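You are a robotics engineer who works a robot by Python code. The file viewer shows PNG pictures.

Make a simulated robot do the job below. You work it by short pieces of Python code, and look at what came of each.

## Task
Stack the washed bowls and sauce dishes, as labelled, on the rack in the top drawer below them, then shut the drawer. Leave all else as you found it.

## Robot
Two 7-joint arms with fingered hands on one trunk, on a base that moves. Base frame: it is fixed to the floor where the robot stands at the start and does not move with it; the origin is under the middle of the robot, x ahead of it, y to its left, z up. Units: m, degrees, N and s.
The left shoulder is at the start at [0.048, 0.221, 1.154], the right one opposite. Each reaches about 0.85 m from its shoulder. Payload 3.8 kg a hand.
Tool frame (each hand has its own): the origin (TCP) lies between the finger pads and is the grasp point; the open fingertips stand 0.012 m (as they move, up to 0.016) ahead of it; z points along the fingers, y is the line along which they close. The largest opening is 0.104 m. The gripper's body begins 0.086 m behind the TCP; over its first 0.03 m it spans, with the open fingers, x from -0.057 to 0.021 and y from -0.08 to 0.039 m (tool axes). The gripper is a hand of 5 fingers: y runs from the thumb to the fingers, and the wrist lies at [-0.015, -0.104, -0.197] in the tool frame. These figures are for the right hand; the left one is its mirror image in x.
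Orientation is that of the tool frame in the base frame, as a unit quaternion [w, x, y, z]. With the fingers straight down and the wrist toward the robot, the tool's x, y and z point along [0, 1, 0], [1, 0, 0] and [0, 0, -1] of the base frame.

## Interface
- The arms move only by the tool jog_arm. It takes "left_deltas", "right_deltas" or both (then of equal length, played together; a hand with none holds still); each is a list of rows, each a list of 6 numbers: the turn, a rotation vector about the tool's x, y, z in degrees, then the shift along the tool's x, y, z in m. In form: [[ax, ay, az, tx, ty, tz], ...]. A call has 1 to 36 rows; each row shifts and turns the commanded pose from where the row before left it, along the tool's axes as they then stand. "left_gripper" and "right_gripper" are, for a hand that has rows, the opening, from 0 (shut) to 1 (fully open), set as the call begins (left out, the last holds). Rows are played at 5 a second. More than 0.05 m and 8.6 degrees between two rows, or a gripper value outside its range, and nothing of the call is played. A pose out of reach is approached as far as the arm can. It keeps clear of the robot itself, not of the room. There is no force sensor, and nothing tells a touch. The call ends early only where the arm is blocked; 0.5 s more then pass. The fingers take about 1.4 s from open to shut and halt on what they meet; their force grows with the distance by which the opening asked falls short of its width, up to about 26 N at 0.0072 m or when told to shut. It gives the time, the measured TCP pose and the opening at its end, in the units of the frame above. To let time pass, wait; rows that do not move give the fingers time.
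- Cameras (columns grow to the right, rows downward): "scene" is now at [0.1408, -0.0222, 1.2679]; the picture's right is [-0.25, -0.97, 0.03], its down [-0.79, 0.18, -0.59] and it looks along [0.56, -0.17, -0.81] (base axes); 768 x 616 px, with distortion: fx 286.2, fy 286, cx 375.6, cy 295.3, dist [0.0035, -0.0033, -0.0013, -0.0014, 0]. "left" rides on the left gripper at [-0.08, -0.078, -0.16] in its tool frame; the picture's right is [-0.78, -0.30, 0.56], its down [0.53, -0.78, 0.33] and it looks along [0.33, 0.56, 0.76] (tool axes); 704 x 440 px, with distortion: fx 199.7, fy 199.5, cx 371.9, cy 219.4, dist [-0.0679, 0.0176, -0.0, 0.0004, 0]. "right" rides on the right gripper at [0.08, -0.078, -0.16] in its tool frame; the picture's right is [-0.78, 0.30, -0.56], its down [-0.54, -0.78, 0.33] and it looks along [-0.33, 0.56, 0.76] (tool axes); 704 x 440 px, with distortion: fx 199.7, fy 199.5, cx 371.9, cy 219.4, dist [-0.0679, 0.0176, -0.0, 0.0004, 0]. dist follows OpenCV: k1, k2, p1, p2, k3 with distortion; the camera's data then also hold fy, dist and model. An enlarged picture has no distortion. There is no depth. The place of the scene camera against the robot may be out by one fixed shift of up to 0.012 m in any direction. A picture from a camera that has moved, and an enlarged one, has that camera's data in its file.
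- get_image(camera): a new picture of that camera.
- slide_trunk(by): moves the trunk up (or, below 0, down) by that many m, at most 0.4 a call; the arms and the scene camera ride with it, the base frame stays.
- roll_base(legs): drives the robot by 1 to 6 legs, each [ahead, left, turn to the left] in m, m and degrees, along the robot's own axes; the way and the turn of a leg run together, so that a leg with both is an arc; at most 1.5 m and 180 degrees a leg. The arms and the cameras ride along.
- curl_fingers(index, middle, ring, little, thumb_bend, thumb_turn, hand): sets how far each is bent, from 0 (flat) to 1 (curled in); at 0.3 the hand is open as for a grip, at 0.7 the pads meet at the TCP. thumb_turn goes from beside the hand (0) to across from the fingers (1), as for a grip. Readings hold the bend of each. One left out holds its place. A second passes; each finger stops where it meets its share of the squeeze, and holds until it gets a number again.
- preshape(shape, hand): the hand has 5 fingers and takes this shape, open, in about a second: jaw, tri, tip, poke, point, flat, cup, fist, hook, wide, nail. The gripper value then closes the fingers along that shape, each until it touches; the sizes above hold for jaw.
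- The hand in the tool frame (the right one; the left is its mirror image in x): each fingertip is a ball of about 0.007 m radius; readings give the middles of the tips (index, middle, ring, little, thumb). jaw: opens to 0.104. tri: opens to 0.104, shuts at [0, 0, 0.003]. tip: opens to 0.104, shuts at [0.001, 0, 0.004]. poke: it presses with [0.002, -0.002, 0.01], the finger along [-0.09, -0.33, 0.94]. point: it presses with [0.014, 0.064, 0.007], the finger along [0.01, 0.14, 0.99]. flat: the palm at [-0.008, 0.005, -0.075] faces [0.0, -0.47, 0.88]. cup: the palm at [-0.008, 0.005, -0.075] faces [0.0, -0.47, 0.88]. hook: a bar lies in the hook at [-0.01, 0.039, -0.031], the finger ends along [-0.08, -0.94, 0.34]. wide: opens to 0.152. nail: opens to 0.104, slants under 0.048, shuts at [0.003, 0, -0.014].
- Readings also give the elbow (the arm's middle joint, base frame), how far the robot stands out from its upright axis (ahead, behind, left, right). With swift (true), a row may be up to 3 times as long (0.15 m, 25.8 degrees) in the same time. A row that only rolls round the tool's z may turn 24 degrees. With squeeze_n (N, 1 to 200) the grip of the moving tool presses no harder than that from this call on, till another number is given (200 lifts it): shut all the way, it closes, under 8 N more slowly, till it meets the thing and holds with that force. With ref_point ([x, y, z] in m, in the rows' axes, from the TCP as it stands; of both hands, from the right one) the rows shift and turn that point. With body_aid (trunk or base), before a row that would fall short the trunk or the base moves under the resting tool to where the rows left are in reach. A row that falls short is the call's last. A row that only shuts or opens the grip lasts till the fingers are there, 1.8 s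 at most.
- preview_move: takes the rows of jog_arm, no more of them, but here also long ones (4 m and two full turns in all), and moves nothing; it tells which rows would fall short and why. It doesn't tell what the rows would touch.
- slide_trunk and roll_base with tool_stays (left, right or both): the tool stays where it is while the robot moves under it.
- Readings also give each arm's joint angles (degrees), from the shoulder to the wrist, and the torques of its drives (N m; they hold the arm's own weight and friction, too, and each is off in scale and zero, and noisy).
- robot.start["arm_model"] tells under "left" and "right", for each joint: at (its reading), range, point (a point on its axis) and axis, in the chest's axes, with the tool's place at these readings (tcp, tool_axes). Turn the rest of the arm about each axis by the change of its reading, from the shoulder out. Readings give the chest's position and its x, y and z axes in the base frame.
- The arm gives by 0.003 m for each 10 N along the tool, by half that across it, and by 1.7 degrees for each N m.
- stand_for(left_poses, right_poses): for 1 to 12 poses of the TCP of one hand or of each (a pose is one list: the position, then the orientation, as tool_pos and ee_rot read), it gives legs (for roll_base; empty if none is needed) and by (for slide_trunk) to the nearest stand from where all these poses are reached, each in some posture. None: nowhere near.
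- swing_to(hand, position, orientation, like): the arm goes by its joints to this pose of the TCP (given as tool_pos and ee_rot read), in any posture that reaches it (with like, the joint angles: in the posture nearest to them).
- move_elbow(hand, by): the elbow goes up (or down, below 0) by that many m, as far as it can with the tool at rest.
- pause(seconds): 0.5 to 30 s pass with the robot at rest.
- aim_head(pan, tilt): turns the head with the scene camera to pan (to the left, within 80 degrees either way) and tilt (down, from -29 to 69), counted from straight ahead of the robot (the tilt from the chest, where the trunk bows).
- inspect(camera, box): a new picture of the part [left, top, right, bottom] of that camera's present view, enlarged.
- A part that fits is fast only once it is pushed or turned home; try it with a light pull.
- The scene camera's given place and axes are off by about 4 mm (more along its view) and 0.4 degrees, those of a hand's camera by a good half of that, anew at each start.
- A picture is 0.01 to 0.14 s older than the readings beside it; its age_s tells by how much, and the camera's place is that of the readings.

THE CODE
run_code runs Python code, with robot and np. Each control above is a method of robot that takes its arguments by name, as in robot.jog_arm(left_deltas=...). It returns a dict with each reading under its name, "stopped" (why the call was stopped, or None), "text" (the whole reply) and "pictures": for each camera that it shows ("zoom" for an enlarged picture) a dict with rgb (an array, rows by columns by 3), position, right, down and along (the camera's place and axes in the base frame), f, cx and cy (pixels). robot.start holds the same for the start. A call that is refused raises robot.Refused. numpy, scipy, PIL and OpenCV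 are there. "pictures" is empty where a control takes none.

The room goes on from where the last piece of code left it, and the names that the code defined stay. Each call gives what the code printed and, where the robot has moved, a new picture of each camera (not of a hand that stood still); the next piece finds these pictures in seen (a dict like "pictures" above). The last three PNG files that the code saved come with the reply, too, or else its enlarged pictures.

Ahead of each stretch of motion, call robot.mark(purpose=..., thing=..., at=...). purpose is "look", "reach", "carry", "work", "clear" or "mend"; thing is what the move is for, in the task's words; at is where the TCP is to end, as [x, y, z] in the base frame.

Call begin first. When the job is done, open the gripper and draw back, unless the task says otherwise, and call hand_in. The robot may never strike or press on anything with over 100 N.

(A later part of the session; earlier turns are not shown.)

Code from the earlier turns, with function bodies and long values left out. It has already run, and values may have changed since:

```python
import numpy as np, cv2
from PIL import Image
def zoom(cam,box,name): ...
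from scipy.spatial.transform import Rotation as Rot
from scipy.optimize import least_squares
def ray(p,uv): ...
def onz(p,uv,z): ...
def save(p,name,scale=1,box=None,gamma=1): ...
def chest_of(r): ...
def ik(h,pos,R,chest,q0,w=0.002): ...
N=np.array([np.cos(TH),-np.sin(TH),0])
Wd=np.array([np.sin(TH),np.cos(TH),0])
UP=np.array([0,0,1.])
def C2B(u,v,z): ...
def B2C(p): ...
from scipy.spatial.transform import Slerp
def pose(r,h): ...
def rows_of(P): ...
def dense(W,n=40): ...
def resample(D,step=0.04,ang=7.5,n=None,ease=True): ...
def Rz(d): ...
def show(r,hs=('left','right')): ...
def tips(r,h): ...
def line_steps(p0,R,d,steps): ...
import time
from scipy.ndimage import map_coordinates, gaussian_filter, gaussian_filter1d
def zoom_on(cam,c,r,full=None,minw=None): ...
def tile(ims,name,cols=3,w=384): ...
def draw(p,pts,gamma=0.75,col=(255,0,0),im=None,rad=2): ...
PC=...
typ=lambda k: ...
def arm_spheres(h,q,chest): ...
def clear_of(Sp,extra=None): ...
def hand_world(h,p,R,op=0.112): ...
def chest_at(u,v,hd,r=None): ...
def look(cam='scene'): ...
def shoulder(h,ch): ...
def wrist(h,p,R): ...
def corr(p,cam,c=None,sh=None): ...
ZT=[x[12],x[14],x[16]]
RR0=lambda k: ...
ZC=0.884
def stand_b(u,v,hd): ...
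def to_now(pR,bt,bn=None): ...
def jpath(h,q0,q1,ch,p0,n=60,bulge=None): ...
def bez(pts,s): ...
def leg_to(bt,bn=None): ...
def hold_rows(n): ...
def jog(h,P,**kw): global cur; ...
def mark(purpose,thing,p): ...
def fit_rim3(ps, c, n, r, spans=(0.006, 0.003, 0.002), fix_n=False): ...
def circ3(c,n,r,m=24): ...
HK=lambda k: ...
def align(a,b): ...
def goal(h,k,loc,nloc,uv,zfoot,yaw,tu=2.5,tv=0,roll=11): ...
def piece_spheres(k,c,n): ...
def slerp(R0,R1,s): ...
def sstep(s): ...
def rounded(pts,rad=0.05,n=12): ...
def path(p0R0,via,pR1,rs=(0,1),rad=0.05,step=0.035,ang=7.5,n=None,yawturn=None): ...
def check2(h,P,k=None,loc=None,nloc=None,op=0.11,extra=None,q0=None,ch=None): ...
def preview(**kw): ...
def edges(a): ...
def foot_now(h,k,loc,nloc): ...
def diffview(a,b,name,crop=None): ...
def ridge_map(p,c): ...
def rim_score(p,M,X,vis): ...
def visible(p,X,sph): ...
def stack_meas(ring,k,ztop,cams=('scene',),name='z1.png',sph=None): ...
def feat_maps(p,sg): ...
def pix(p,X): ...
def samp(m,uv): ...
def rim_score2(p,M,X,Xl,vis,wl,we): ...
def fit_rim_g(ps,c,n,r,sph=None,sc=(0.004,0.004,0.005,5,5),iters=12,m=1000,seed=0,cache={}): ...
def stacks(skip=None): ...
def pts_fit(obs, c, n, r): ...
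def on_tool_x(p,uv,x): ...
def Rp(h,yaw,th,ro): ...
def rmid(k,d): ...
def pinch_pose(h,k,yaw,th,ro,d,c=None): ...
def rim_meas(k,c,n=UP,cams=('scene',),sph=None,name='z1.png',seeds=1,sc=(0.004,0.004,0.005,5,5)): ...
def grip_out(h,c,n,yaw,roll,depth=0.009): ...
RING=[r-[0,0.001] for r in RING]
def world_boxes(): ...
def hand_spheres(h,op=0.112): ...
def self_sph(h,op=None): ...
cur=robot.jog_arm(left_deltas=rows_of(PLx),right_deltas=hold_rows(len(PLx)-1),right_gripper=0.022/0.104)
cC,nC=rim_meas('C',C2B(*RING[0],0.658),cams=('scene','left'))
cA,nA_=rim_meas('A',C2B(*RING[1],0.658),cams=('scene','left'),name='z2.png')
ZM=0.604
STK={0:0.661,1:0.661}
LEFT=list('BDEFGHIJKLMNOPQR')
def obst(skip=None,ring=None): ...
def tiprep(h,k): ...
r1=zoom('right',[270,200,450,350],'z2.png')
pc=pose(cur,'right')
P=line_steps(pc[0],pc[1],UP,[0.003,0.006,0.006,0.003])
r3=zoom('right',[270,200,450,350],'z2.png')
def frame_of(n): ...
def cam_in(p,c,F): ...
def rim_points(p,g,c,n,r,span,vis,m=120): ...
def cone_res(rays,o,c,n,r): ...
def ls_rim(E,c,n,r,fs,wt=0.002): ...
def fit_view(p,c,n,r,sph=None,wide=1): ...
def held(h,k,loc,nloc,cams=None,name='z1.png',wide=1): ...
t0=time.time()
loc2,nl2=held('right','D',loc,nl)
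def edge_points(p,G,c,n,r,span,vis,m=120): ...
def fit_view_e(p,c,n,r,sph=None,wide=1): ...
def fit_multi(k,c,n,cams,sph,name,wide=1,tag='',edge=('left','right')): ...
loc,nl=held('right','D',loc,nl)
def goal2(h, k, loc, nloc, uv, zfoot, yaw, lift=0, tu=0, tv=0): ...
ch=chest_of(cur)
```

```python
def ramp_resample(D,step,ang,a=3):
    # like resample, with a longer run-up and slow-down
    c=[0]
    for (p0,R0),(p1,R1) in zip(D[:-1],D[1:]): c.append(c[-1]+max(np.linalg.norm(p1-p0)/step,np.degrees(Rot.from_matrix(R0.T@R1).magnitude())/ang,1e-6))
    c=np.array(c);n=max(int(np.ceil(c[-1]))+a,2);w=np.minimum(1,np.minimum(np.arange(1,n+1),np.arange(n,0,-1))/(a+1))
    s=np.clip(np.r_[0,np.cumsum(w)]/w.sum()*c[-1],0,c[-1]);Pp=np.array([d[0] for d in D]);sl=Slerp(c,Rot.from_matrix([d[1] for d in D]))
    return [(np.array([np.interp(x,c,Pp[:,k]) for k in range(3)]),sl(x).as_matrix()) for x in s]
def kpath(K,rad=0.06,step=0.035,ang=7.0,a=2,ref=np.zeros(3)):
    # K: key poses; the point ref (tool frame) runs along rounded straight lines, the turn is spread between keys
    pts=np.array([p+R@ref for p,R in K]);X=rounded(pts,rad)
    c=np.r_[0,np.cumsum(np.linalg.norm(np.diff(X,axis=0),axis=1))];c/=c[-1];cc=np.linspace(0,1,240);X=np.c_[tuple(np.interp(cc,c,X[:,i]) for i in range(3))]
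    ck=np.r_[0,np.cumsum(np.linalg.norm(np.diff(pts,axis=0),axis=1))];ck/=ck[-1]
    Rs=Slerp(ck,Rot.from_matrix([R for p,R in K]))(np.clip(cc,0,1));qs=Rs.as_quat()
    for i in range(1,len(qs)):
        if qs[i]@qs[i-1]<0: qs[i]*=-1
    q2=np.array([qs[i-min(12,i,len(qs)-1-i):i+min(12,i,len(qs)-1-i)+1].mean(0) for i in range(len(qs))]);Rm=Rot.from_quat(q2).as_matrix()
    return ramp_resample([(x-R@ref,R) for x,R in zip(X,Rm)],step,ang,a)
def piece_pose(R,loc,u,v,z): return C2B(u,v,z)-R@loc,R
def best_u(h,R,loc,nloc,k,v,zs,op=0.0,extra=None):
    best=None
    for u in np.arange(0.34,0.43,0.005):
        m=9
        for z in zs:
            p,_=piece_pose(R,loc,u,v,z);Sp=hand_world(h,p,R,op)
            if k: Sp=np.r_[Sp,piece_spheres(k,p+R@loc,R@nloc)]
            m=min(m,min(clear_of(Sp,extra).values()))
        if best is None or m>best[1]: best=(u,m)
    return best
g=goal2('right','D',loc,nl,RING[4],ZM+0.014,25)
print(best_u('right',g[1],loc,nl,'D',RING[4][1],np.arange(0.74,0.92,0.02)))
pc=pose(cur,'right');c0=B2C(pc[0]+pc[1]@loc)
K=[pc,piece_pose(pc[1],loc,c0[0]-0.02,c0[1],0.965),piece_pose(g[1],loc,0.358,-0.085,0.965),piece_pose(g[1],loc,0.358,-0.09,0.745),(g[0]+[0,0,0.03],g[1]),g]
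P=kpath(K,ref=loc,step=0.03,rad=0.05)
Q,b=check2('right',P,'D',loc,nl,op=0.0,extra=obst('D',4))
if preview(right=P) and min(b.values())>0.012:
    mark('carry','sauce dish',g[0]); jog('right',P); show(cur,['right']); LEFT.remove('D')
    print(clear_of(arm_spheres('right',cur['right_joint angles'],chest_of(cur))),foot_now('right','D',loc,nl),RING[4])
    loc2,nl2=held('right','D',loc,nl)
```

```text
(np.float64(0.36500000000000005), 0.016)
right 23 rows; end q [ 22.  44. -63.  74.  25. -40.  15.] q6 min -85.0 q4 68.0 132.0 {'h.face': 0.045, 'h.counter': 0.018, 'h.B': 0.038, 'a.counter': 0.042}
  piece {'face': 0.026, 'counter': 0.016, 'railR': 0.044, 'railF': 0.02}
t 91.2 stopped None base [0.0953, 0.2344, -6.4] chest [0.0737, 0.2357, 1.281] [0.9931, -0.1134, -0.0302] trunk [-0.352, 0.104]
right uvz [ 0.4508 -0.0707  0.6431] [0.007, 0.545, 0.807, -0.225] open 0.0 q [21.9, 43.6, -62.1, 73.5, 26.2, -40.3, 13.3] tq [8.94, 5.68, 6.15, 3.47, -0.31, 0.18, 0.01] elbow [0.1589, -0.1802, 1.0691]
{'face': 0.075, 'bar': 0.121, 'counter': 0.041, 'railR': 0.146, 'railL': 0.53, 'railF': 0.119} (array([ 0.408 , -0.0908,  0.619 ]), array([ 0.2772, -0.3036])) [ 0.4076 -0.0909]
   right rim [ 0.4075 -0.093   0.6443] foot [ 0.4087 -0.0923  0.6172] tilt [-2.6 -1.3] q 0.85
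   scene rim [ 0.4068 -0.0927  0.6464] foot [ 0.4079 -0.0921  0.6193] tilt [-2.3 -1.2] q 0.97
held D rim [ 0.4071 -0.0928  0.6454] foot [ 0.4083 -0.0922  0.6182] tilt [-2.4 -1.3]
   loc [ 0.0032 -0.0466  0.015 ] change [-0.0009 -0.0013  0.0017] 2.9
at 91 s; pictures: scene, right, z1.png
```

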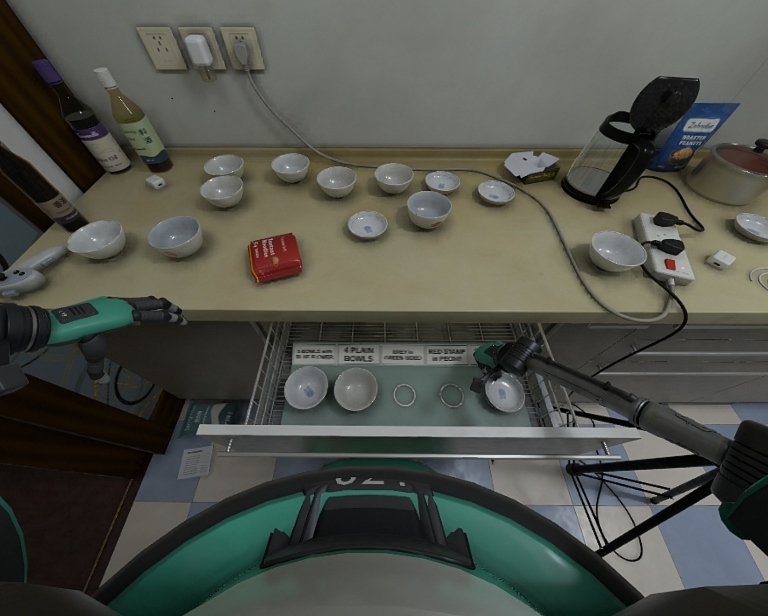

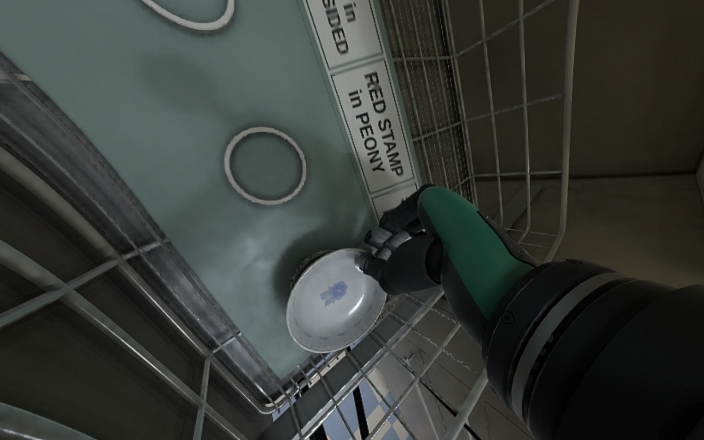

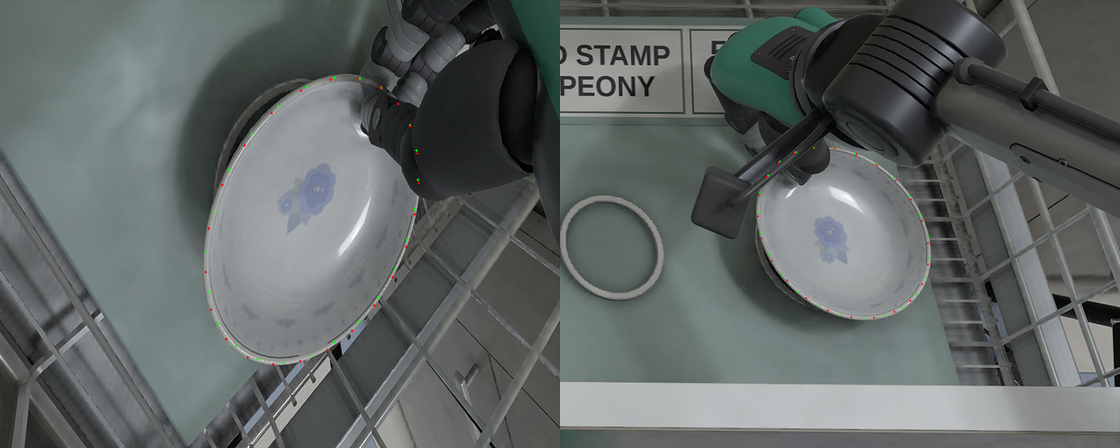

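```python
g=goal2('right','D',loc2,nl2,RING[4],ZM+0.0003,25,lift=1)
pc=pose(cur,'right'); P=[pc,(g[0]+[0,0,0.008],slerp(pc[1],g[1],0.7)),(g[0]+[0,0,0.003],g[1]),g]
mark('carry','sauce dish',g[0]); jog('right',P); print(foot_now('right','D',loc2,nl2),cur['right_joint torques'])
STK[4]=ZM+0.028
gO=pinch_pose('right','O',80,26,-15,0.012); preO=(gO[0]-gO[1][:,2]*0.025+UP*0.012,gO[1])
pc=pose(cur,'right'); Rc=pc[1]
K=[pc,(pc[0]-Rc[:,2]*0.022+UP*0.008,Rc),(C2B(0.405,-0.07,0.735),Rc),(C2B(0.40,-0.07,0.93),Rc),(C2B(0.52,-0.17,1.0),slerp(Rc,gO[1],0.55)),(preO[0]+UP*0.02,gO[1]),preO]
P=kpath(K,step=0.04,rad=0.05)
Q,b=check2('right',P,op=0.024,extra=obst('O',4))
assert preview(right=P) and min(b.values())>0.008
mark('clear','sauce dish',K[3][0]); jog('right',hold_rows(1),g=0.022/0.104)
mark('reach','blue-flower bowl',preO[0]); jog('right',P); show(cur,['right'])
cD,nD=fit_multi('D',C2B(*RING[4],ZM+0.027),UP,['scene'],None,'z1.png')
cO,nO=fit_multi('O',PC['O'],UP,['right','scene'],self_sph('right'),'z2.png'); print(B2C(PC['O']))
```

```text
(array([ 0.407 , -0.0915,  0.6037]), array([-1.1172, -0.4795])) [9.16, 4.78, 5.37, 2.83, -0.3, 0.17, -0.04]
right 19 rows; end q [ 60.  48. -45.  52.  72. -79. -94.] q6 min -81.0 q4 52.0 128.0 {'h.counter': 0.016, 'a.counter': 0.033}
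t 98.0 stopped None base [0.0953, 0.2344, -6.4] chest [0.074, 0.2355, 1.28] [0.9931, -0.1133, -0.031] trunk [-0.352, 0.104]
right uvz [ 0.6369 -0.235   0.9638] [0.094, 0.109, 0.96, -0.241] open 0.0227 q [60.0, 49.0, -45.8, 52.8, 73.0, -79.1, -93.4] tq [15.21, 5.04, 6.8, 2.92, 0.36, 0.06, -0.01] elbow [0.2517, -0.2159, 1.1893]
   scene rim [ 0.4072 -0.0917  0.632 ] foot [ 0.407  -0.092   0.6048] tilt [0.5 0.5] q 1.0
 D rim [ 0.4072 -0.0917  0.632 ] foot [ 0.407  -0.092   0.6048] tilt [0.5 0.5]
   right rim [ 0.6329 -0.2978  0.9408] foot [ 0.6326 -0.298   0.8846] tilt [0.3 0.2] q 0.98
   scene rim [ 0.6328 -0.2986  0.9408] foot [ 0.6328 -0.2984  0.8846] tilt [-0.1 -0.2] q 0.88
 O rim [ 0.6328 -0.2982  0.9408] foot [ 0.6327 -0.2982  0.8846] tilt [0.1 0. ]
[ 0.6341 -0.2987  0.9402]
at 98 s; pictures: scene, right, z1.png, z2.png
```

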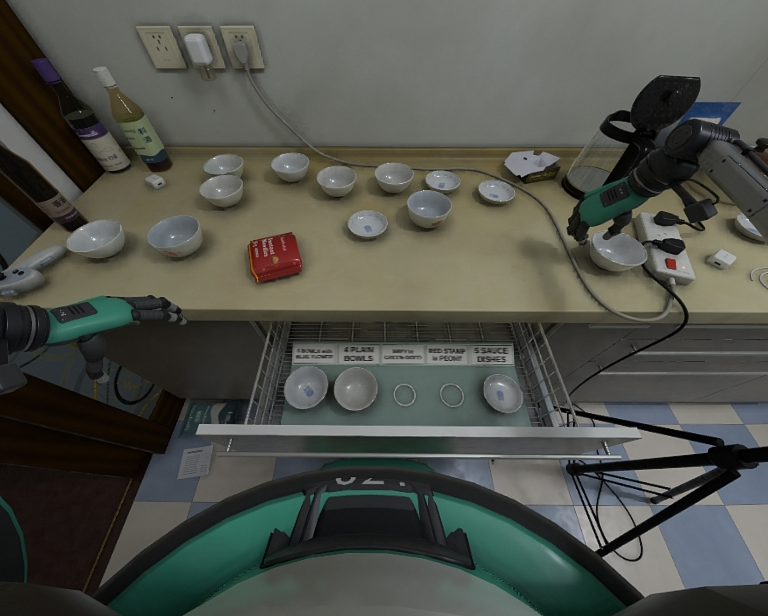

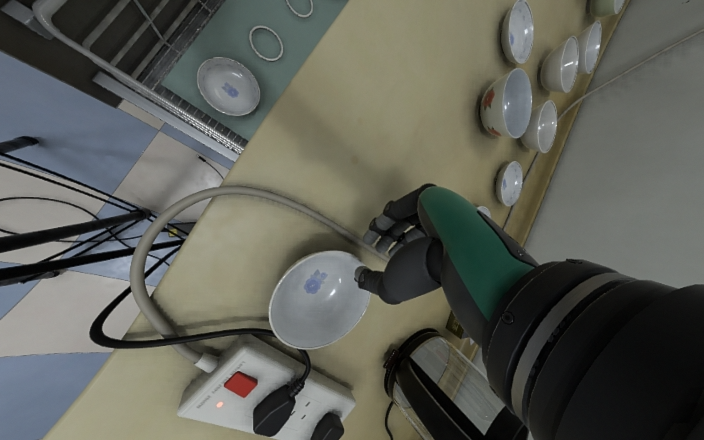

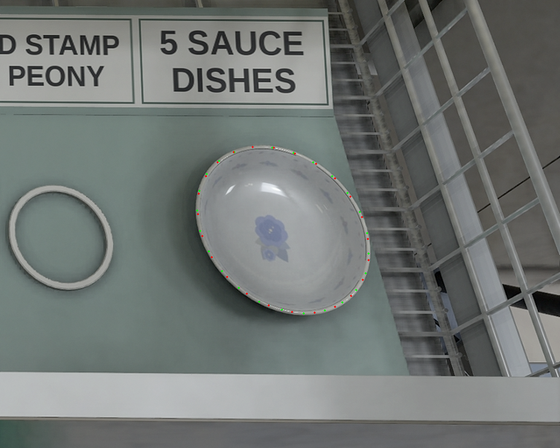

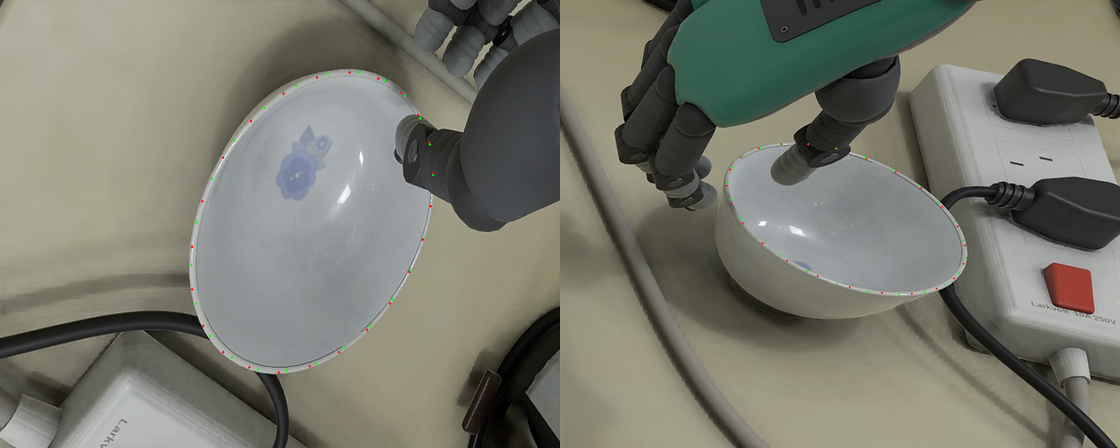

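```python
PC['O']=np.r_[cO[:2],ZT[0]]
def do_pinch(h,k,g,thing,lift=(0.004,0.008,0.008,0.005),dirn=UP):
    global LEFT
    P=resample(dense([pose(cur,h),(g[0]-g[1][:,2]*0.015+UP*0.002,g[1]),g]),step=0.014)
    mark('reach',thing,g[0]); jog(h,P); tiprep(h,k)
    p0,R0=pose(cur,h); loc=R0.T@(PC[k]-p0); nl=R0.T@UP
    jog(h,hold_rows(1),g=0); tiprep(h,k)
    LEFT=[x for x in LEFT if x!=k]
    if lift:
        P=line_steps(*pose(cur,h),dirn,lift); mark('carry',thing,P[-1][0]); jog(h,P)
    return loc,nl
gO=pinch_pose('right','O',80,26,-15,0.012)
loc0,nl0=do_pinch('right','O',gO,'blue-flower bowl',dirn=UP+0.2*Wd); show(cur,['right']); print(cur['right_fingertips'])
loc,nl=held('right','O',loc0,nl0)
r1=zoom('right',[260,200,450,370],'z2.png'); save(r1,'z2.png',gamma=0.6,scale=1.5)
```

```text
open 0.0227 dz [-0.0206 -0.0145 -0.009   0.0034 -0.0015] r [0.0662 0.0687 0.0749 0.0877 0.0335]
open 0.0003 dz [-0.0151 -0.0092 -0.0025  0.0123 -0.0065] r [0.0536 0.0568 0.0611 0.0738 0.0452]
t 101.9 stopped None base [0.0953, 0.2344, -6.4] chest [0.0742, 0.2352, 1.28] [0.9931, -0.1134, -0.0312] trunk [-0.352, 0.104]
right uvz [ 0.6422 -0.2423  0.9558] [0.094, 0.113, 0.961, -0.236] open 0.0003 q [60.9, 47.0, -45.2, 47.8, 72.5, -78.4, -96.2] tq [15.89, 5.8, 6.26, 4.13, 0.19, 0.23, -0.02] elbow [0.2576, -0.2062, 1.1872]
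[[0.0062, 0.0062, 0.0057], [-0.0127, 0.0047, 0.0034], [-0.0267, 0.0003, -0.0013], [-0.0434, 0.0018, -0.0121], [0.0007, -0.0053, 0.0019]]
   right rim [ 0.6294 -0.29    0.9656] foot [ 0.6332 -0.2911  0.9096] tilt [-3.9  1.2] q 0.94
   scene rim [ 0.6382 -0.3028  0.9566] foot [ 0.6427 -0.3043  0.9006] tilt [-4.6  1.5] q 0.8
held O rim [ 0.6338 -0.2964  0.9611] foot [ 0.6379 -0.2977  0.9051] tilt [-4.2  1.3]
   loc [ 0.0037 -0.0516  0.0186] change [ 0.0014 -0.0018  0.0028] 4.2
at 102 s; pictures: scene, right, z1.png, z2.png
```

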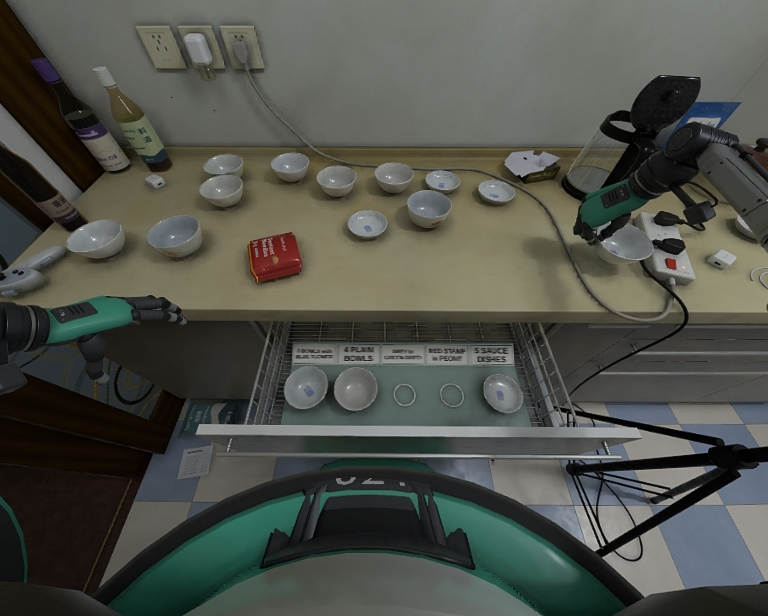

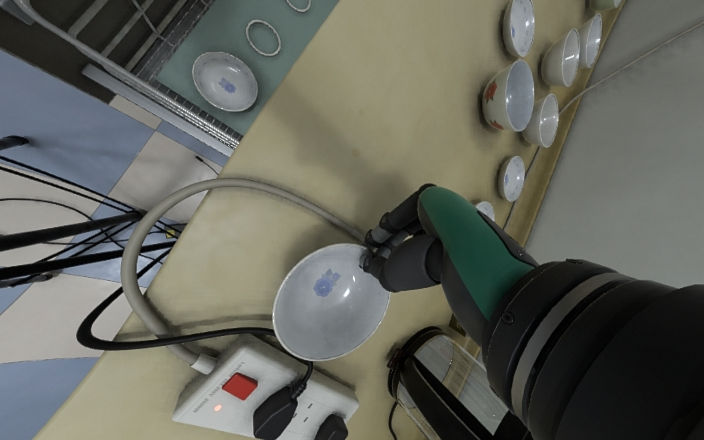

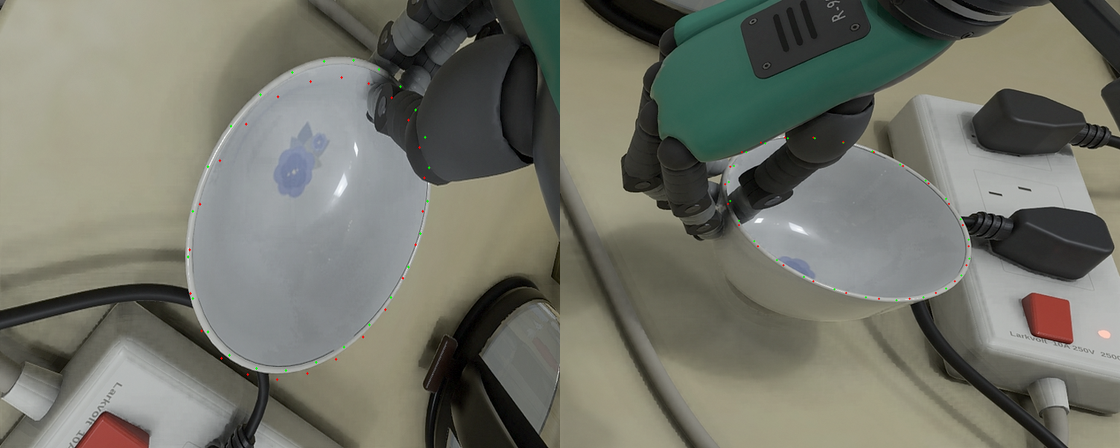

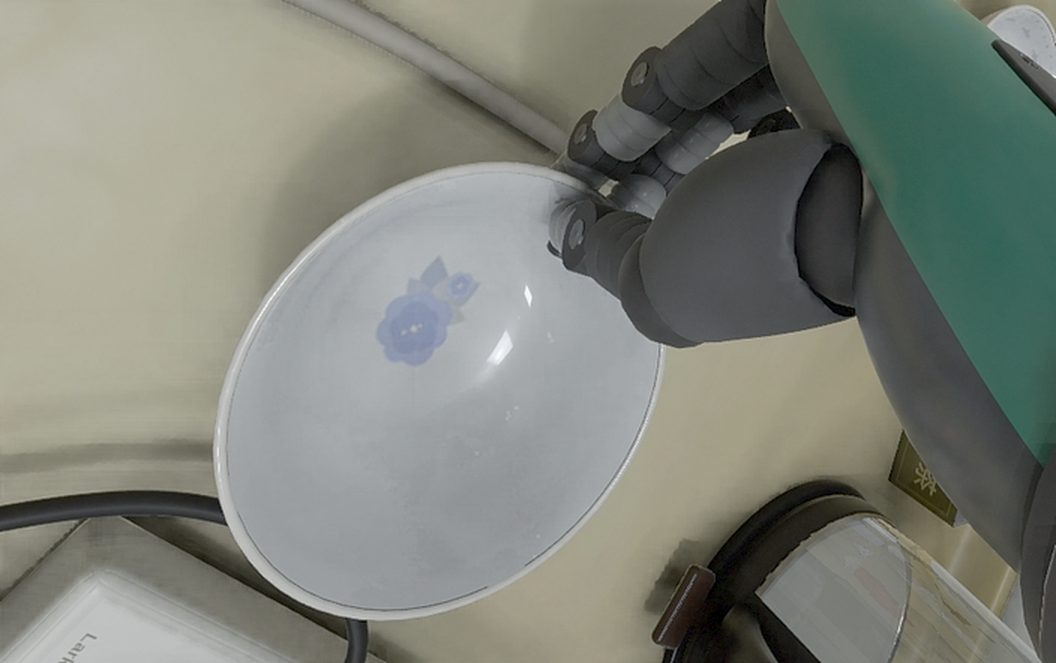

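```python
loc,nl=held('right','O',loc0,nl0,cams=['right'])
s1=zoom('scene',[0,130,230,314],'z2.png'); save(s1,'z2.png',gamma=0.7,scale=1.4)
s2=zoom('left',[60,120,340,300],'z3.png'); save(s2,'z3.png',gamma=0.7,scale=1.4)
fs=corr(seen['scene'],'scene')
print('sesame',B2C(onz(fs,(72,226),ZC)),'oil',B2C(onz(fs,(117,168),ZC)),'wine',B2C(onz(fs,(158,166),ZC)),'pad',B2C(onz(fs,[(60,250),(42,283)],ZC+0.02)),'noodles',B2C(onz(fs,[(250,241),(295,233),(302,268),(253,281)],ZC+0.02)))
```

```text
right rim [ 0.6293 -0.29    0.9657] foot [ 0.6331 -0.2911  0.9096] tilt [-3.9  1.1] q 0.96
held O rim [ 0.6293 -0.29    0.9657] foot [ 0.6331 -0.2911  0.9096] tilt [-3.9  1.1]
   loc [ 0.0073 -0.0487  0.0108] change [ 0.005   0.0012 -0.005 ] 3.8
sesame [0.7626 1.0536 0.884 ] oil [1.0468 1.0865 0.884 ] wine [1.0596 0.9586 0.884 ] pad [[0.6529 0.9957 0.904 ]
 [0.5521 0.969  0.904 ]] noodles [[0.6873 0.5515 0.904 ]
 [0.7169 0.4464 0.904 ]
 [0.6    0.4104 0.904 ]
 [0.5613 0.5115 0.904 ]]
at 102 s; pictures: z1.png, z2.png, z3.png
```

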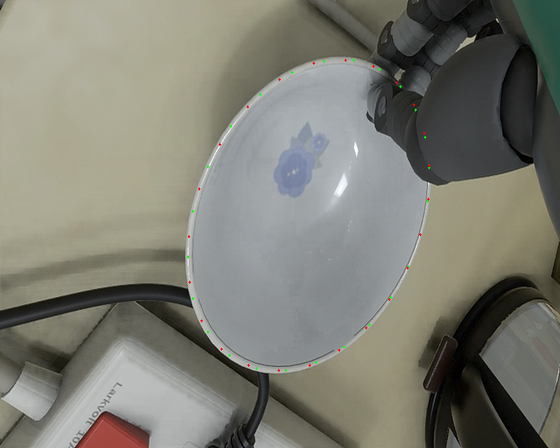

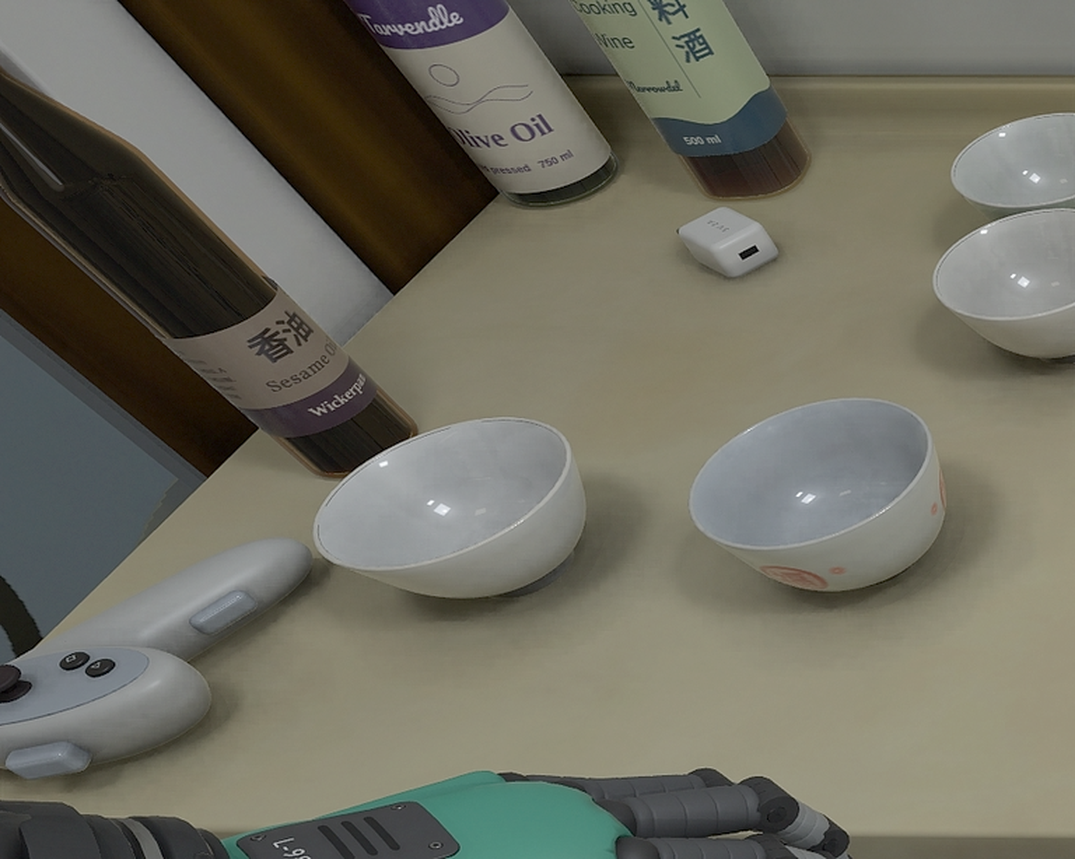

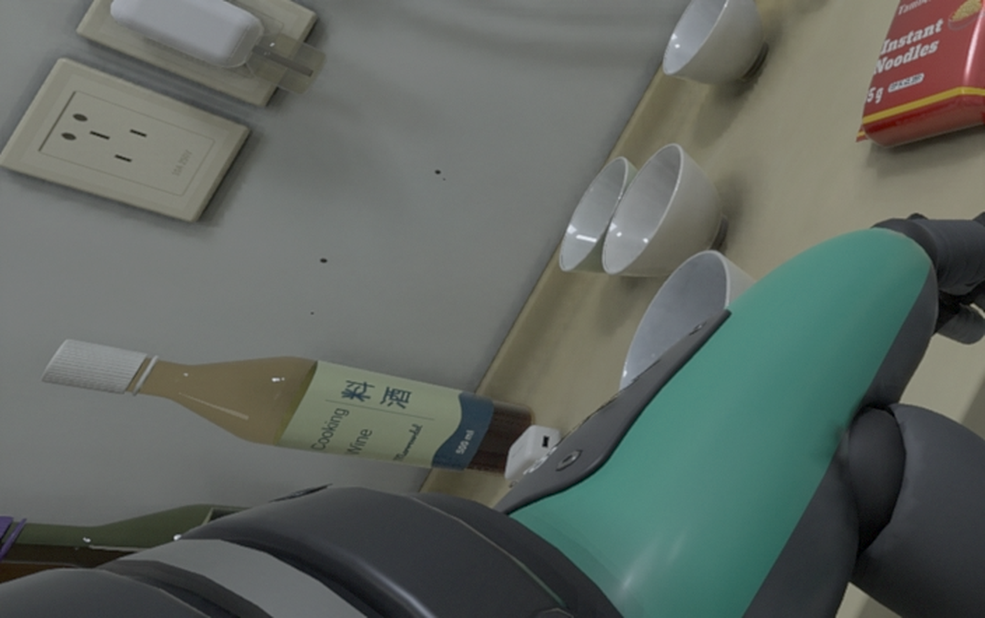

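```python
B2=stand_b(0.07,0.42,0); ch2=chest_at(0.07,0.42,0)
SC={0:cC.copy(),1:cA.copy(),4:cD.copy()}   # rim centre of each stack's top piece
SC[0][2]=SC[1][2]=0.6605; SC[4][2]=0.6315
def nest_goal(h,k,loc,nloc,ring,yaw,lift,up):
    c=B2C(SC[ring]); p,R=goal2(h,k,loc,nloc,c[:2],0,yaw,lift=lift)
    n=R@nloc; rim=p+R@loc; mid=rim-n*HK(k)*0.5
    d=C2B(c[0],c[1],0)-np.r_[mid[:2],0]+UP*(c[2]+up-rim[2])
    return p+d,R
def small(d,t=0.05): return {k:v for k,v in d.items() if v<t}
for yaw in [-20,-10,0,10,20,30]:
    g=nest_goal('right','O',loc,nl,0,yaw,6,0.019); q,e1,e2=ik('right',*g,ch2,[22,44,-62,73,26,-40,13])
    T=np.array(cur['right_fingertips'])@g[1].T+g[0]
    print(yaw,small(clear_of(hand_world('right',*g,0.02),stacks(0))),small(clear_of(arm_spheres('right',q,ch2))),q.round(),round(e1,4),(T[:,2]-SC[0][2]).round(3),best_u('right',g[1],loc,nl,'O',0.41,np.arange(0.76,0.96,0.02)))
```

```text
-20 {'counter': 0.018, 's2': 0.035} {'counter': 0.021} [ 27.   3. -62.  60.   3. -74.  66.] 0.0 [0.006 0.012 0.02  0.033 0.014] (np.float64(0.36000000000000004), 0.018)
-10 {'counter': 0.02, 's2': 0.048} {'counter': 0.024} [ 28.   3. -63.  61.   4. -71.  58.] 0.0 [0.006 0.012 0.02  0.033 0.014] (np.float64(0.36000000000000004), 0.017)
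0 {'counter': 0.021} {'counter': 0.026} [ 28.   3. -65.  61.   5. -68.  50.] 0.0 [0.006 0.012 0.02  0.033 0.014] (np.float64(0.35500000000000004), 0.015)
10 {'counter': 0.024, 'railL': 0.038} {'counter': 0.03} [ 29.   4. -67.  62.   7. -64.  41.] 0.0 [0.006 0.012 0.02  0.033 0.014] (np.float64(0.35500000000000004), 0.015)
20 {'counter': 0.027, 'railL': 0.024} {'counter': 0.033} [ 29.   5. -68.  63.   9. -61.  32.] 0.0 [0.006 0.012 0.02  0.033 0.014] (np.float64(0.35500000000000004), 0.015)
30 {'counter': 0.029, 'railL': 0.012} {'counter': 0.037} [ 30.   5. -70.  63.  12. -59.  24.] 0.0 [0.006 0.012 0.02  0.033 0.014] (np.float64(0.36000000000000004), 0.018)
at 102 s; pictures: none, as the robot has not moved
```

```python
gP=nest_goal('right','O',loc,nl,0,10,6,0.021)
Rpass=goal2('right','O',loc,nl,(0,0),0,10,lift=16)[1]
print(best_u('right',Rpass,loc,nl,'O',0.41,np.arange(0.76,0.96,0.02)))
top=piece_pose(Rpass,loc,0.375,0.41,0.975)
pc=pose(cur,'right');c0=B2C(pc[0]+pc[1]@loc)
K=[pc,piece_pose(pc[1],loc,c0[0]-0.015,c0[1]+0.02,1.01),piece_pose(slerp(pc[1],Rpass,0.6),loc,0.52,0.0,1.0),to_now(top,B2)]
PRx=kpath(K,ref=loc,step=0.042,rad=0.08)
Q,b=check2('right',PRx,'O',loc,nl,op=0.0,extra=obst())
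gN=pinch_pose('left','N',-92,26,-15,0.012); hovN=(gN[0]+UP*0.075,gN[1])
pl=pose(cur,'left')
PLx=kpath([pl,(pl[0]+UP*0.075+N*0.07,slerp(pl[1],hovN[1],0.3)),to_now(hovN,B2)],step=0.03,ang=5)
PLx=PLx+[PLx[-1]]*(len(PRx)-len(PLx))
Q2,b2_=check2('left',PLx,op=0.03,extra=obst()); print(len(PLx),len(PRx),np.linalg.norm(wrist('left',*gN)-shoulder('left',ch2)))
if preview(left=PLx,right=PRx) and min(b.values())>0.012 and min(b2_.values())>0.012:
    mark('reach','blue-flower bowl',pl[0]); cur=robot.preshape(shape='jaw',hand='left')
    mark('carry','blue-flower bowl',top[0])
    cur=robot.jog_arm(left_deltas=rows_of(PLx),right_deltas=rows_of(PRx),left_gripper=0.22); show(cur)
    loc1,nl1=held('right','O',loc,nl,cams=['right'])
```

```text
(np.float64(0.37000000000000005), 0.018)
right 16 rows; end q [  43.   20.  -65.  121.   19. -109.   50.] q6 min -109.0 q4 48.0 122.0 {}
  piece {'counter': 0.024}
left 16 rows; end q [  62.   41.  -36.   53.   64.  -89. -101.] q6 min -89.0 q4 53.0 120.0 {'h.M': 0.036}
17 17 0.5921248539708093
t 106.4 stopped None base [0.0953, 0.2344, -6.4] chest [0.0732, 0.2362, 1.2809] [0.9931, -0.1134, -0.0306] trunk [-0.352, 0.104]
left uvz [0.6591 0.666  1.004 ] [-0.211, 0.961, -0.102, 0.144] open 0.0224 q [61.2, 40.6, -35.1, 53.6, 63.9, -89.2, -100.9] tq [16.95, 4.26, 5.22, 3.94, 0.28, 0.22, 0.08] elbow [0.3696, 0.5992, 1.1818]
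right uvz [0.4213 0.2459 0.9787] [0.032, 0.637, 0.758, -0.134] open 0.0003 q [42.8, 19.1, -65.4, 120.7, 18.1, -109.4, 49.7] tq [11.52, -1.9, 6.87, 4.68, -0.53, 0.06, -0.07] elbow [0.2727, -0.0802, 1.0729]
   right rim [0.3719 0.2341 0.9719] foot [0.3876 0.2353 0.918 ] tilt [-16.2  -1.2] q 0.8
held O rim [0.3719 0.2341 0.9719] foot [0.3876 0.2353 0.918 ] tilt [-16.2  -1.2]
   loc [ 0.0052 -0.0491  0.0141] change [-0.0021 -0.0004  0.0033] 1.1
at 106 s; pictures: scene, right, left, z1.png
```

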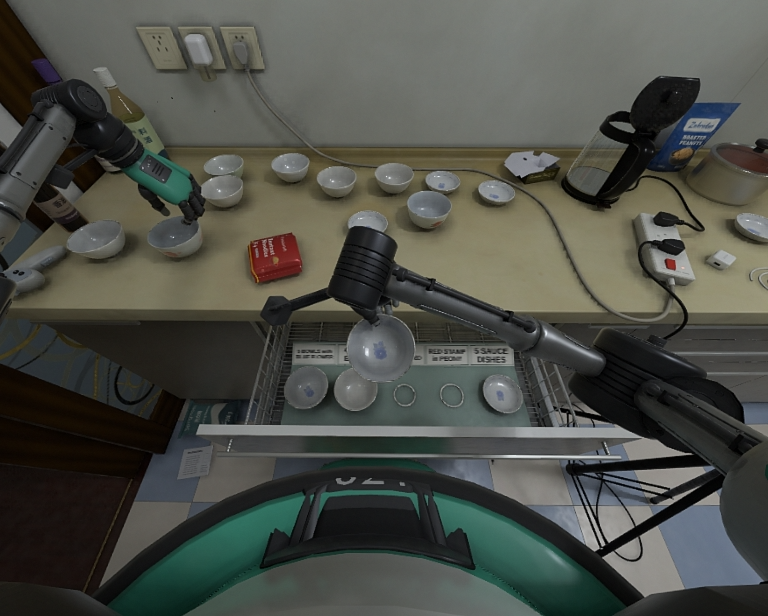

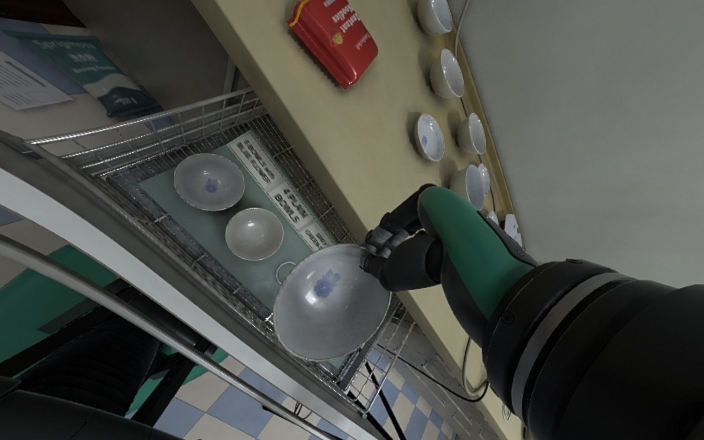

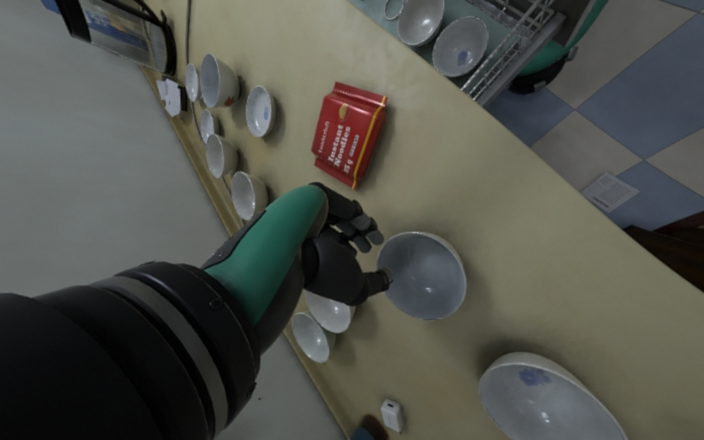

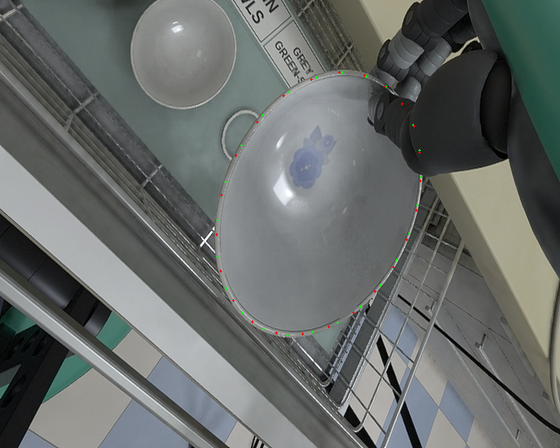

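```python
loc,nl=(loc+loc1)/2,(nl+nl1)/np.linalg.norm(nl+nl1)
cur=robot.roll_base(legs=[leg_to(B2)]); show(cur)
def plan_down(h,k,loc,nl,ring,yaw,lift,up,upass=0.368,liftp=16,pre=(),step=0.032,yawp=None,zpass=0.775):
    g=nest_goal(h,k,loc,nl,ring,yaw,lift,up); v=B2C(g[0]+g[1]@loc)[1]
    Rpass=goal2(h,k,loc,nl,(0,0),0,yaw if yawp is None else yawp,lift=liftp)[1]
    K=[pose(cur,h)]+list(pre)+[piece_pose(Rpass,loc,upass,v,0.90),piece_pose(Rpass,loc,upass,v,zpass),(g[0]+UP*(HK(k)*0.5+0.008),g[1]),g]
    return kpath(K,ref=loc,step=step,rad=0.04),g
P,g=plan_down('right','O',loc,nl,0,10,6,0.024)
Q,b=check2('right',P,'O',loc,nl,op=0.0,extra=obst(ring=0))
print(np.array([B2C(p+R@loc) for p,R in P]).T.round(3))
if preview(right=P) and min(b.values())>0.01:
    mark('carry','blue-flower bowl',g[0]); jog('right',P); show(cur,['right'])
    print((tips(cur,'right')[:,2]-SC[0][2]).round(4))
    loc1,nl1=held('right','O',loc,nl)
    t1=zoom('right',[250,190,460,380],'z2.png'); save(t1,'z2.png',gamma=0.6,scale=1.5)
```

```text
t 108.5 stopped None base [0.1189, 0.4101, -6.4] chest [0.0976, 0.4148, 1.2805] [0.9928, -0.1156, -0.0309] trunk [-0.352, 0.105]
left uvz [0.6625 0.8466 1.0038] [-0.212, 0.961, -0.102, 0.143] open 0.0224 q [61.2, 40.6, -35.2, 53.6, 63.8, -89.3, -100.8] tq [16.93, 3.95, 5.33, 3.71, 0.46, 0.15, -0.01] elbow [0.3928, 0.7789, 1.1827]
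right uvz [0.4242 0.4239 0.9804] [0.031, 0.637, 0.759, -0.134] open 0.0003 q [42.8, 19.3, -65.2, 120.8, 18.2, -109.2, 49.6] tq [11.33, -2.66, 6.62, 4.43, -0.64, -0.07, -0.03] elbow [0.297, 0.0946, 1.0743]
right 12 rows; end q [ 34.   7. -75.  63.  14. -64.  48.] q6 min -109.0 q4 63.0 121.0 {'h.counter': -0.003, 'h.railL': 0.042, 'a.counter': 0.028}
  piece {'face': 0.033, 'railL': 0.04, 'railF': 0.031, 's2': 0.027}
[[0.375 0.374 0.372 0.37  0.368 0.368 0.368 0.37  0.379 0.394 0.406 0.408
  0.408]
 [0.414 0.415 0.416 0.419 0.42  0.421 0.421 0.421 0.421 0.421 0.421 0.421
  0.421]
 [0.975 0.965 0.944 0.914 0.883 0.852 0.821 0.791 0.763 0.74  0.715 0.695
  0.684]]
at 108 s; pictures: scene, right, left
```

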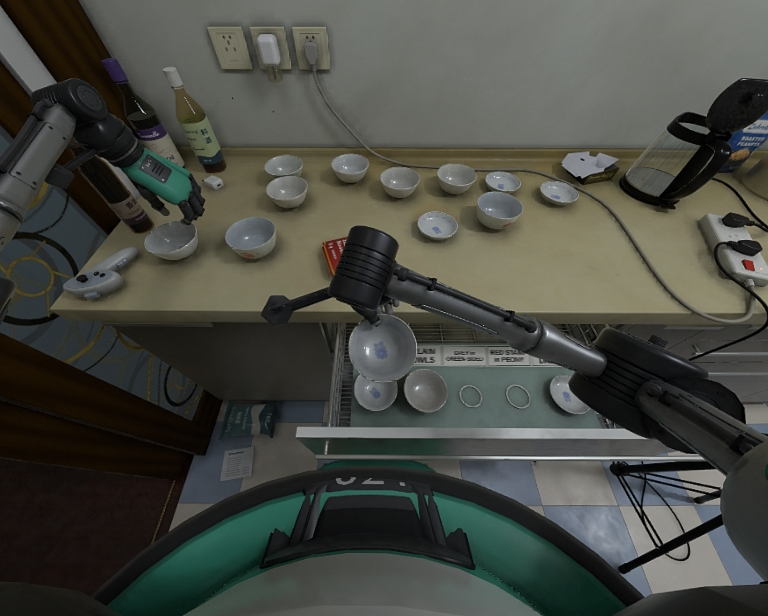

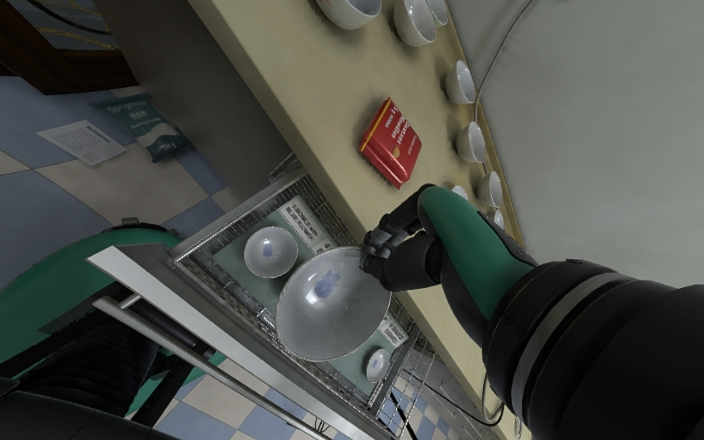

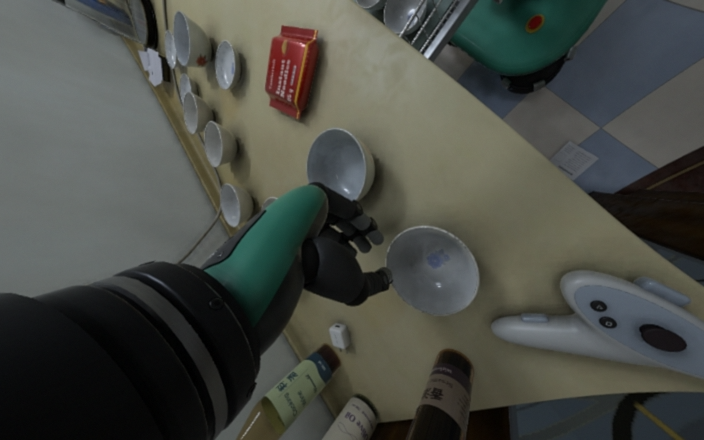

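```python
loc1,nl1=held('right','O',loc,nl)
PROF={0:np.array([(0.0556,0),(0.0541,0.005),(0.0522,0.01),(0.0503,0.015),(0.0482,0.02),(0.046,0.025),(0.0435,0.03),(0.040,0.035),(0.0355,0.04),(0.029,0.045),(0.0215,0.0485),(0.0215,0.056)]),
      1:np.array([(0.0507,0),(0.0499,0.003),(0.0486,0.006),(0.047,0.009),(0.0452,0.012),(0.0428,0.015),(0.0393,0.018),(0.034,0.021),(0.028,0.023),(0.028,0.027)]),
      2:np.array([(0.056,0),(0.0545,0.006),(0.052,0.018),(0.049,0.03),(0.0455,0.039),(0.040,0.047),(0.032,0.052),(0.0235,0.055),(0.0235,0.061)])}
INNER={0:np.array([(0.0546,-0.001),(0.0532,0.0),(0.0495,0.01),(0.0455,0.02),(0.0405,0.03),(0.0365,0.035),(0.031,0.039),(0.022,0.043),(0,0.0455)]),
       1:np.array([(0.0498,-0.001),(0.0484,0.0),(0.046,0.006),(0.042,0.012),(0.036,0.017),(0.028,0.0198),(0,0.0205)]),
       2:np.array([(0.0549,-0.001),(0.0535,0),(0.049,0.018),(0.046,0.03),(0.042,0.039),(0.036,0.045),(0.025,0.05),(0,0.052)])}
def piece_pts(k,c,n,m=24): return np.concatenate([circ3(c-n*d,n,r,m) for r,d in PROF[typ(k)]])
def stack_gap(X,k,ring):
    # signed gap of points to the top piece of a stack (negative: in or under its wall)
    c=SC[ring];r=np.linalg.norm(X[:,:2]-c[:2],axis=1);d=c[2]-X[:,2];I=INNER[typ(k)];Pq=np.c_[r,d];best=np.full(len(X),9.)
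    for a,b in zip(I[:-1],I[1:]):
        t=np.clip(((Pq-a)@(b-a))/((b-a)@(b-a)),0,1);best=np.minimum(best,np.linalg.norm(Pq-a-t[:,None]*(b-a),axis=1))
    under=(d>np.interp(r,I[::-1,0],I[::-1,1],right=-0.001))&(r<I[0,0]+0.002)
    return float(np.where(under,-best,best).min())
for up in [0.010,0.012,0.014,0.018,0.022]:
    print(up,[round(stack_gap(piece_pts('O',*(lambda g:(g[0]+g[1]@loc,g[1]@nl))(nest_goal('right','O',loc,nl,0,10,l,up))),'O',0),4) for l in [0,4,8,12,16]])
def hand_clear(h,p,R,op,extra): return min(clear_of(hand_world(h,p,R,op),extra).values())
for yaw in [0,20]:
  print('yaw',yaw)
  for z in [0.80,0.77,0.75,0.73,0.715,0.70,0.69]:
    best=None
    for lift in [6,10,14,18,22,26]:
        R=goal2('right','O',loc,nl,(0,0),0,yaw,lift=lift)[1]
        for u in np.arange(0.35,0.415,0.005):
            p,_=piece_pose(R,loc,u,0.421,z);c=p+R@loc;n=R@nl
            m=min(hand_clear('right',p,R,0,stacks(0)),min(clear_of(piece_spheres('O',c,n),stacks(0)).values()),stack_gap(piece_pts('O',c,n,12),'O',0)*3)
            if best is None or m>best[0]: best=(round(m,3),lift,round(u,3))
    print('  ',z,best)
```

```text
right rim [0.3747 0.4161 0.9811] foot [0.3867 0.4247 0.9269] tilt [-12.3  -8.8] q 0.43
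   scene rim [0.3753 0.4093 0.9718] foot [0.3902 0.4129 0.9177] tilt [-15.4  -3.6] q 0.92
held O rim [0.3753 0.4093 0.9718] foot [0.3902 0.4129 0.9177] tilt [-15.4  -3.6]
   loc [ 0.0028 -0.0489  0.0167] change [-0.0034 -0.0001  0.0042] 1.8
0.01 [-0.0029, -0.0041, -0.0049, -0.0054, -0.0067]
0.012 [-0.0009, -0.0021, -0.0029, -0.0045, -0.006]
0.014 [0.0011, -0.0001, -0.002, -0.0038, -0.0053]
0.018 [0.004, 0.0018, 0.0001, -0.0024, -0.0039]
0.022 [0.0054, 0.0038, 0.0015, 0.0001, -0.0025]
yaw 0
   0.8 (0.033, 26, np.float64(0.365))
   0.77 (0.029, 26, np.float64(0.375))
   0.75 (0.028, 26, np.float64(0.375))
   0.73 (0.028, 26, np.float64(0.375))
   0.715 (0.024, 26, np.float64(0.385))
   0.7 (0.02, 14, np.float64(0.405))
   0.69 (0.023, 10, np.float64(0.41))
yaw 20
   0.8 (0.033, 26, np.float64(0.365))
   0.77 (0.029, 26, np.float64(0.375))
   0.75 (0.028, 26, np.float64(0.375))
   0.73 (0.028, 26, np.float64(0.375))
   0.715 (0.021, 26, np.float64(0.385))
   0.7 (0.019, 18, np.float64(0.405))
   0.69 (0.022, 14, np.float64(0.41))
at 108 s; pictures: z1.png
```

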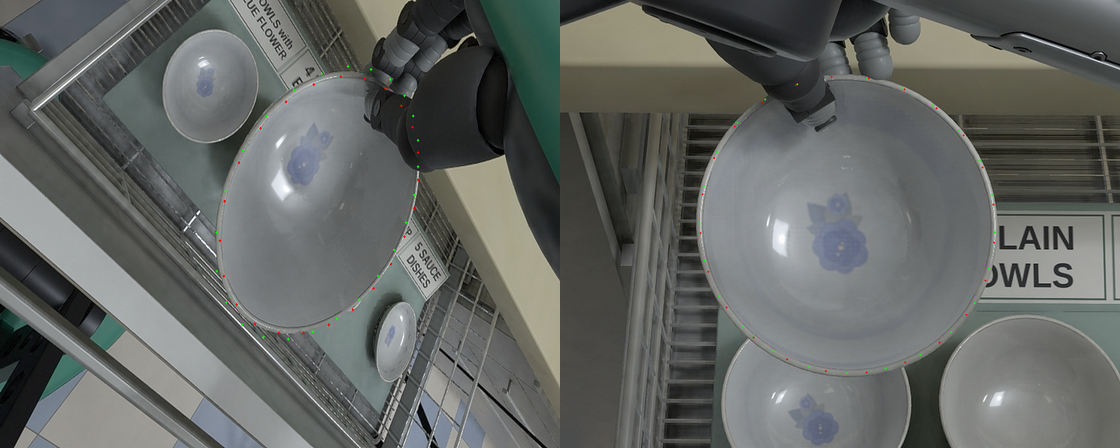

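```python
import inspect as _i
show(cur)
ps=look('scene'); Image.fromarray(ps['rgb']).save('s.png')
pr=look('right'); pl=look('left')
Image.fromarray(np.r_[pr['rgb'],pl['rgb']]).save('h.png')
l2,n2=held('right','O',loc1,nl1)
print(loc,nl,loc1,nl1)
print(INNER)
```

```text
t 108.5 stopped None base [0.1189, 0.4101, -6.4] chest [0.0976, 0.4148, 1.2805] [0.9928, -0.1156, -0.0309] trunk [-0.352, 0.105]
left uvz [0.6625 0.8466 1.0038] [-0.212, 0.961, -0.102, 0.143] open 0.0224 q [61.2, 40.6, -35.2, 53.6, 63.8, -89.3, -100.8] tq [16.93, 3.95, 5.33, 3.71, 0.46, 0.15, -0.01] elbow [0.3928, 0.7789, 1.1827]
right uvz [0.4242 0.4239 0.9804] [0.031, 0.637, 0.759, -0.134] open 0.0003 q [42.8, 19.3, -65.2, 120.8, 18.2, -109.2, 49.6] tq [11.33, -2.66, 6.62, 4.43, -0.64, -0.07, -0.03] elbow [0.297, 0.0946, 1.0743]
   right rim [0.3754 0.411  0.972 ] foot [0.3908 0.415  0.9182] tilt [-16.  -4.] q 0.65
   scene rim [0.3753 0.4093 0.9718] foot [0.3901 0.4128 0.9177] tilt [-15.3  -3.6] q 0.93
held O rim [0.3753 0.4102 0.9719] foot [0.3905 0.4139 0.9179] tilt [-15.6  -3.8]
   loc [ 0.0036 -0.0487  0.0163] change [ 0.0007  0.0002 -0.0004] 0.3
[ 0.0062 -0.0489  0.0125] [-0.1574 -0.4259 -0.891 ] [ 0.0028 -0.0489  0.0167] [-0.1888 -0.4264 -0.8846]
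{0: array([[ 0.0546, -0.001 ],
       [ 0.0532,  0.    ],
       [ 0.0495,  0.01  ],
       [ 0.0455,  0.02  ],
       [ 0.0405,  0.03  ],
       [ 0.0365,  0.035 ],
       [ 0.031 ,  0.039 ],
       [ 0.022 ,  0.043 ],
       [ 0.    ,  0.0455]]), 1: array([[ 0.0498, -0.001 ],
       [ 0.0484,  0.    ],
       [ 0.046 ,  0.006 ],
       [ 0.042 ,  0.012 ],
       [ 0.036 ,  0.017 ],
       [ 0.028 ,  0.0198],
       [ 0.    ,  0.0205]]), 2: array([[ 0.0549, -0.001 ],
       [ 0.0535,  0.    ],
       [ 0.049 ,  0.018 ],
       [ 0.046 ,  0.03  ],
       [ 0.042 ,  0.039 ],
       [ 0.036 ,  0.045 ],
       [ 0.025 ,  0.05  ],
       [ 0.    ,  0.052 ]])}
at 108 s; pictures: s.png, h.png, z1.png
```

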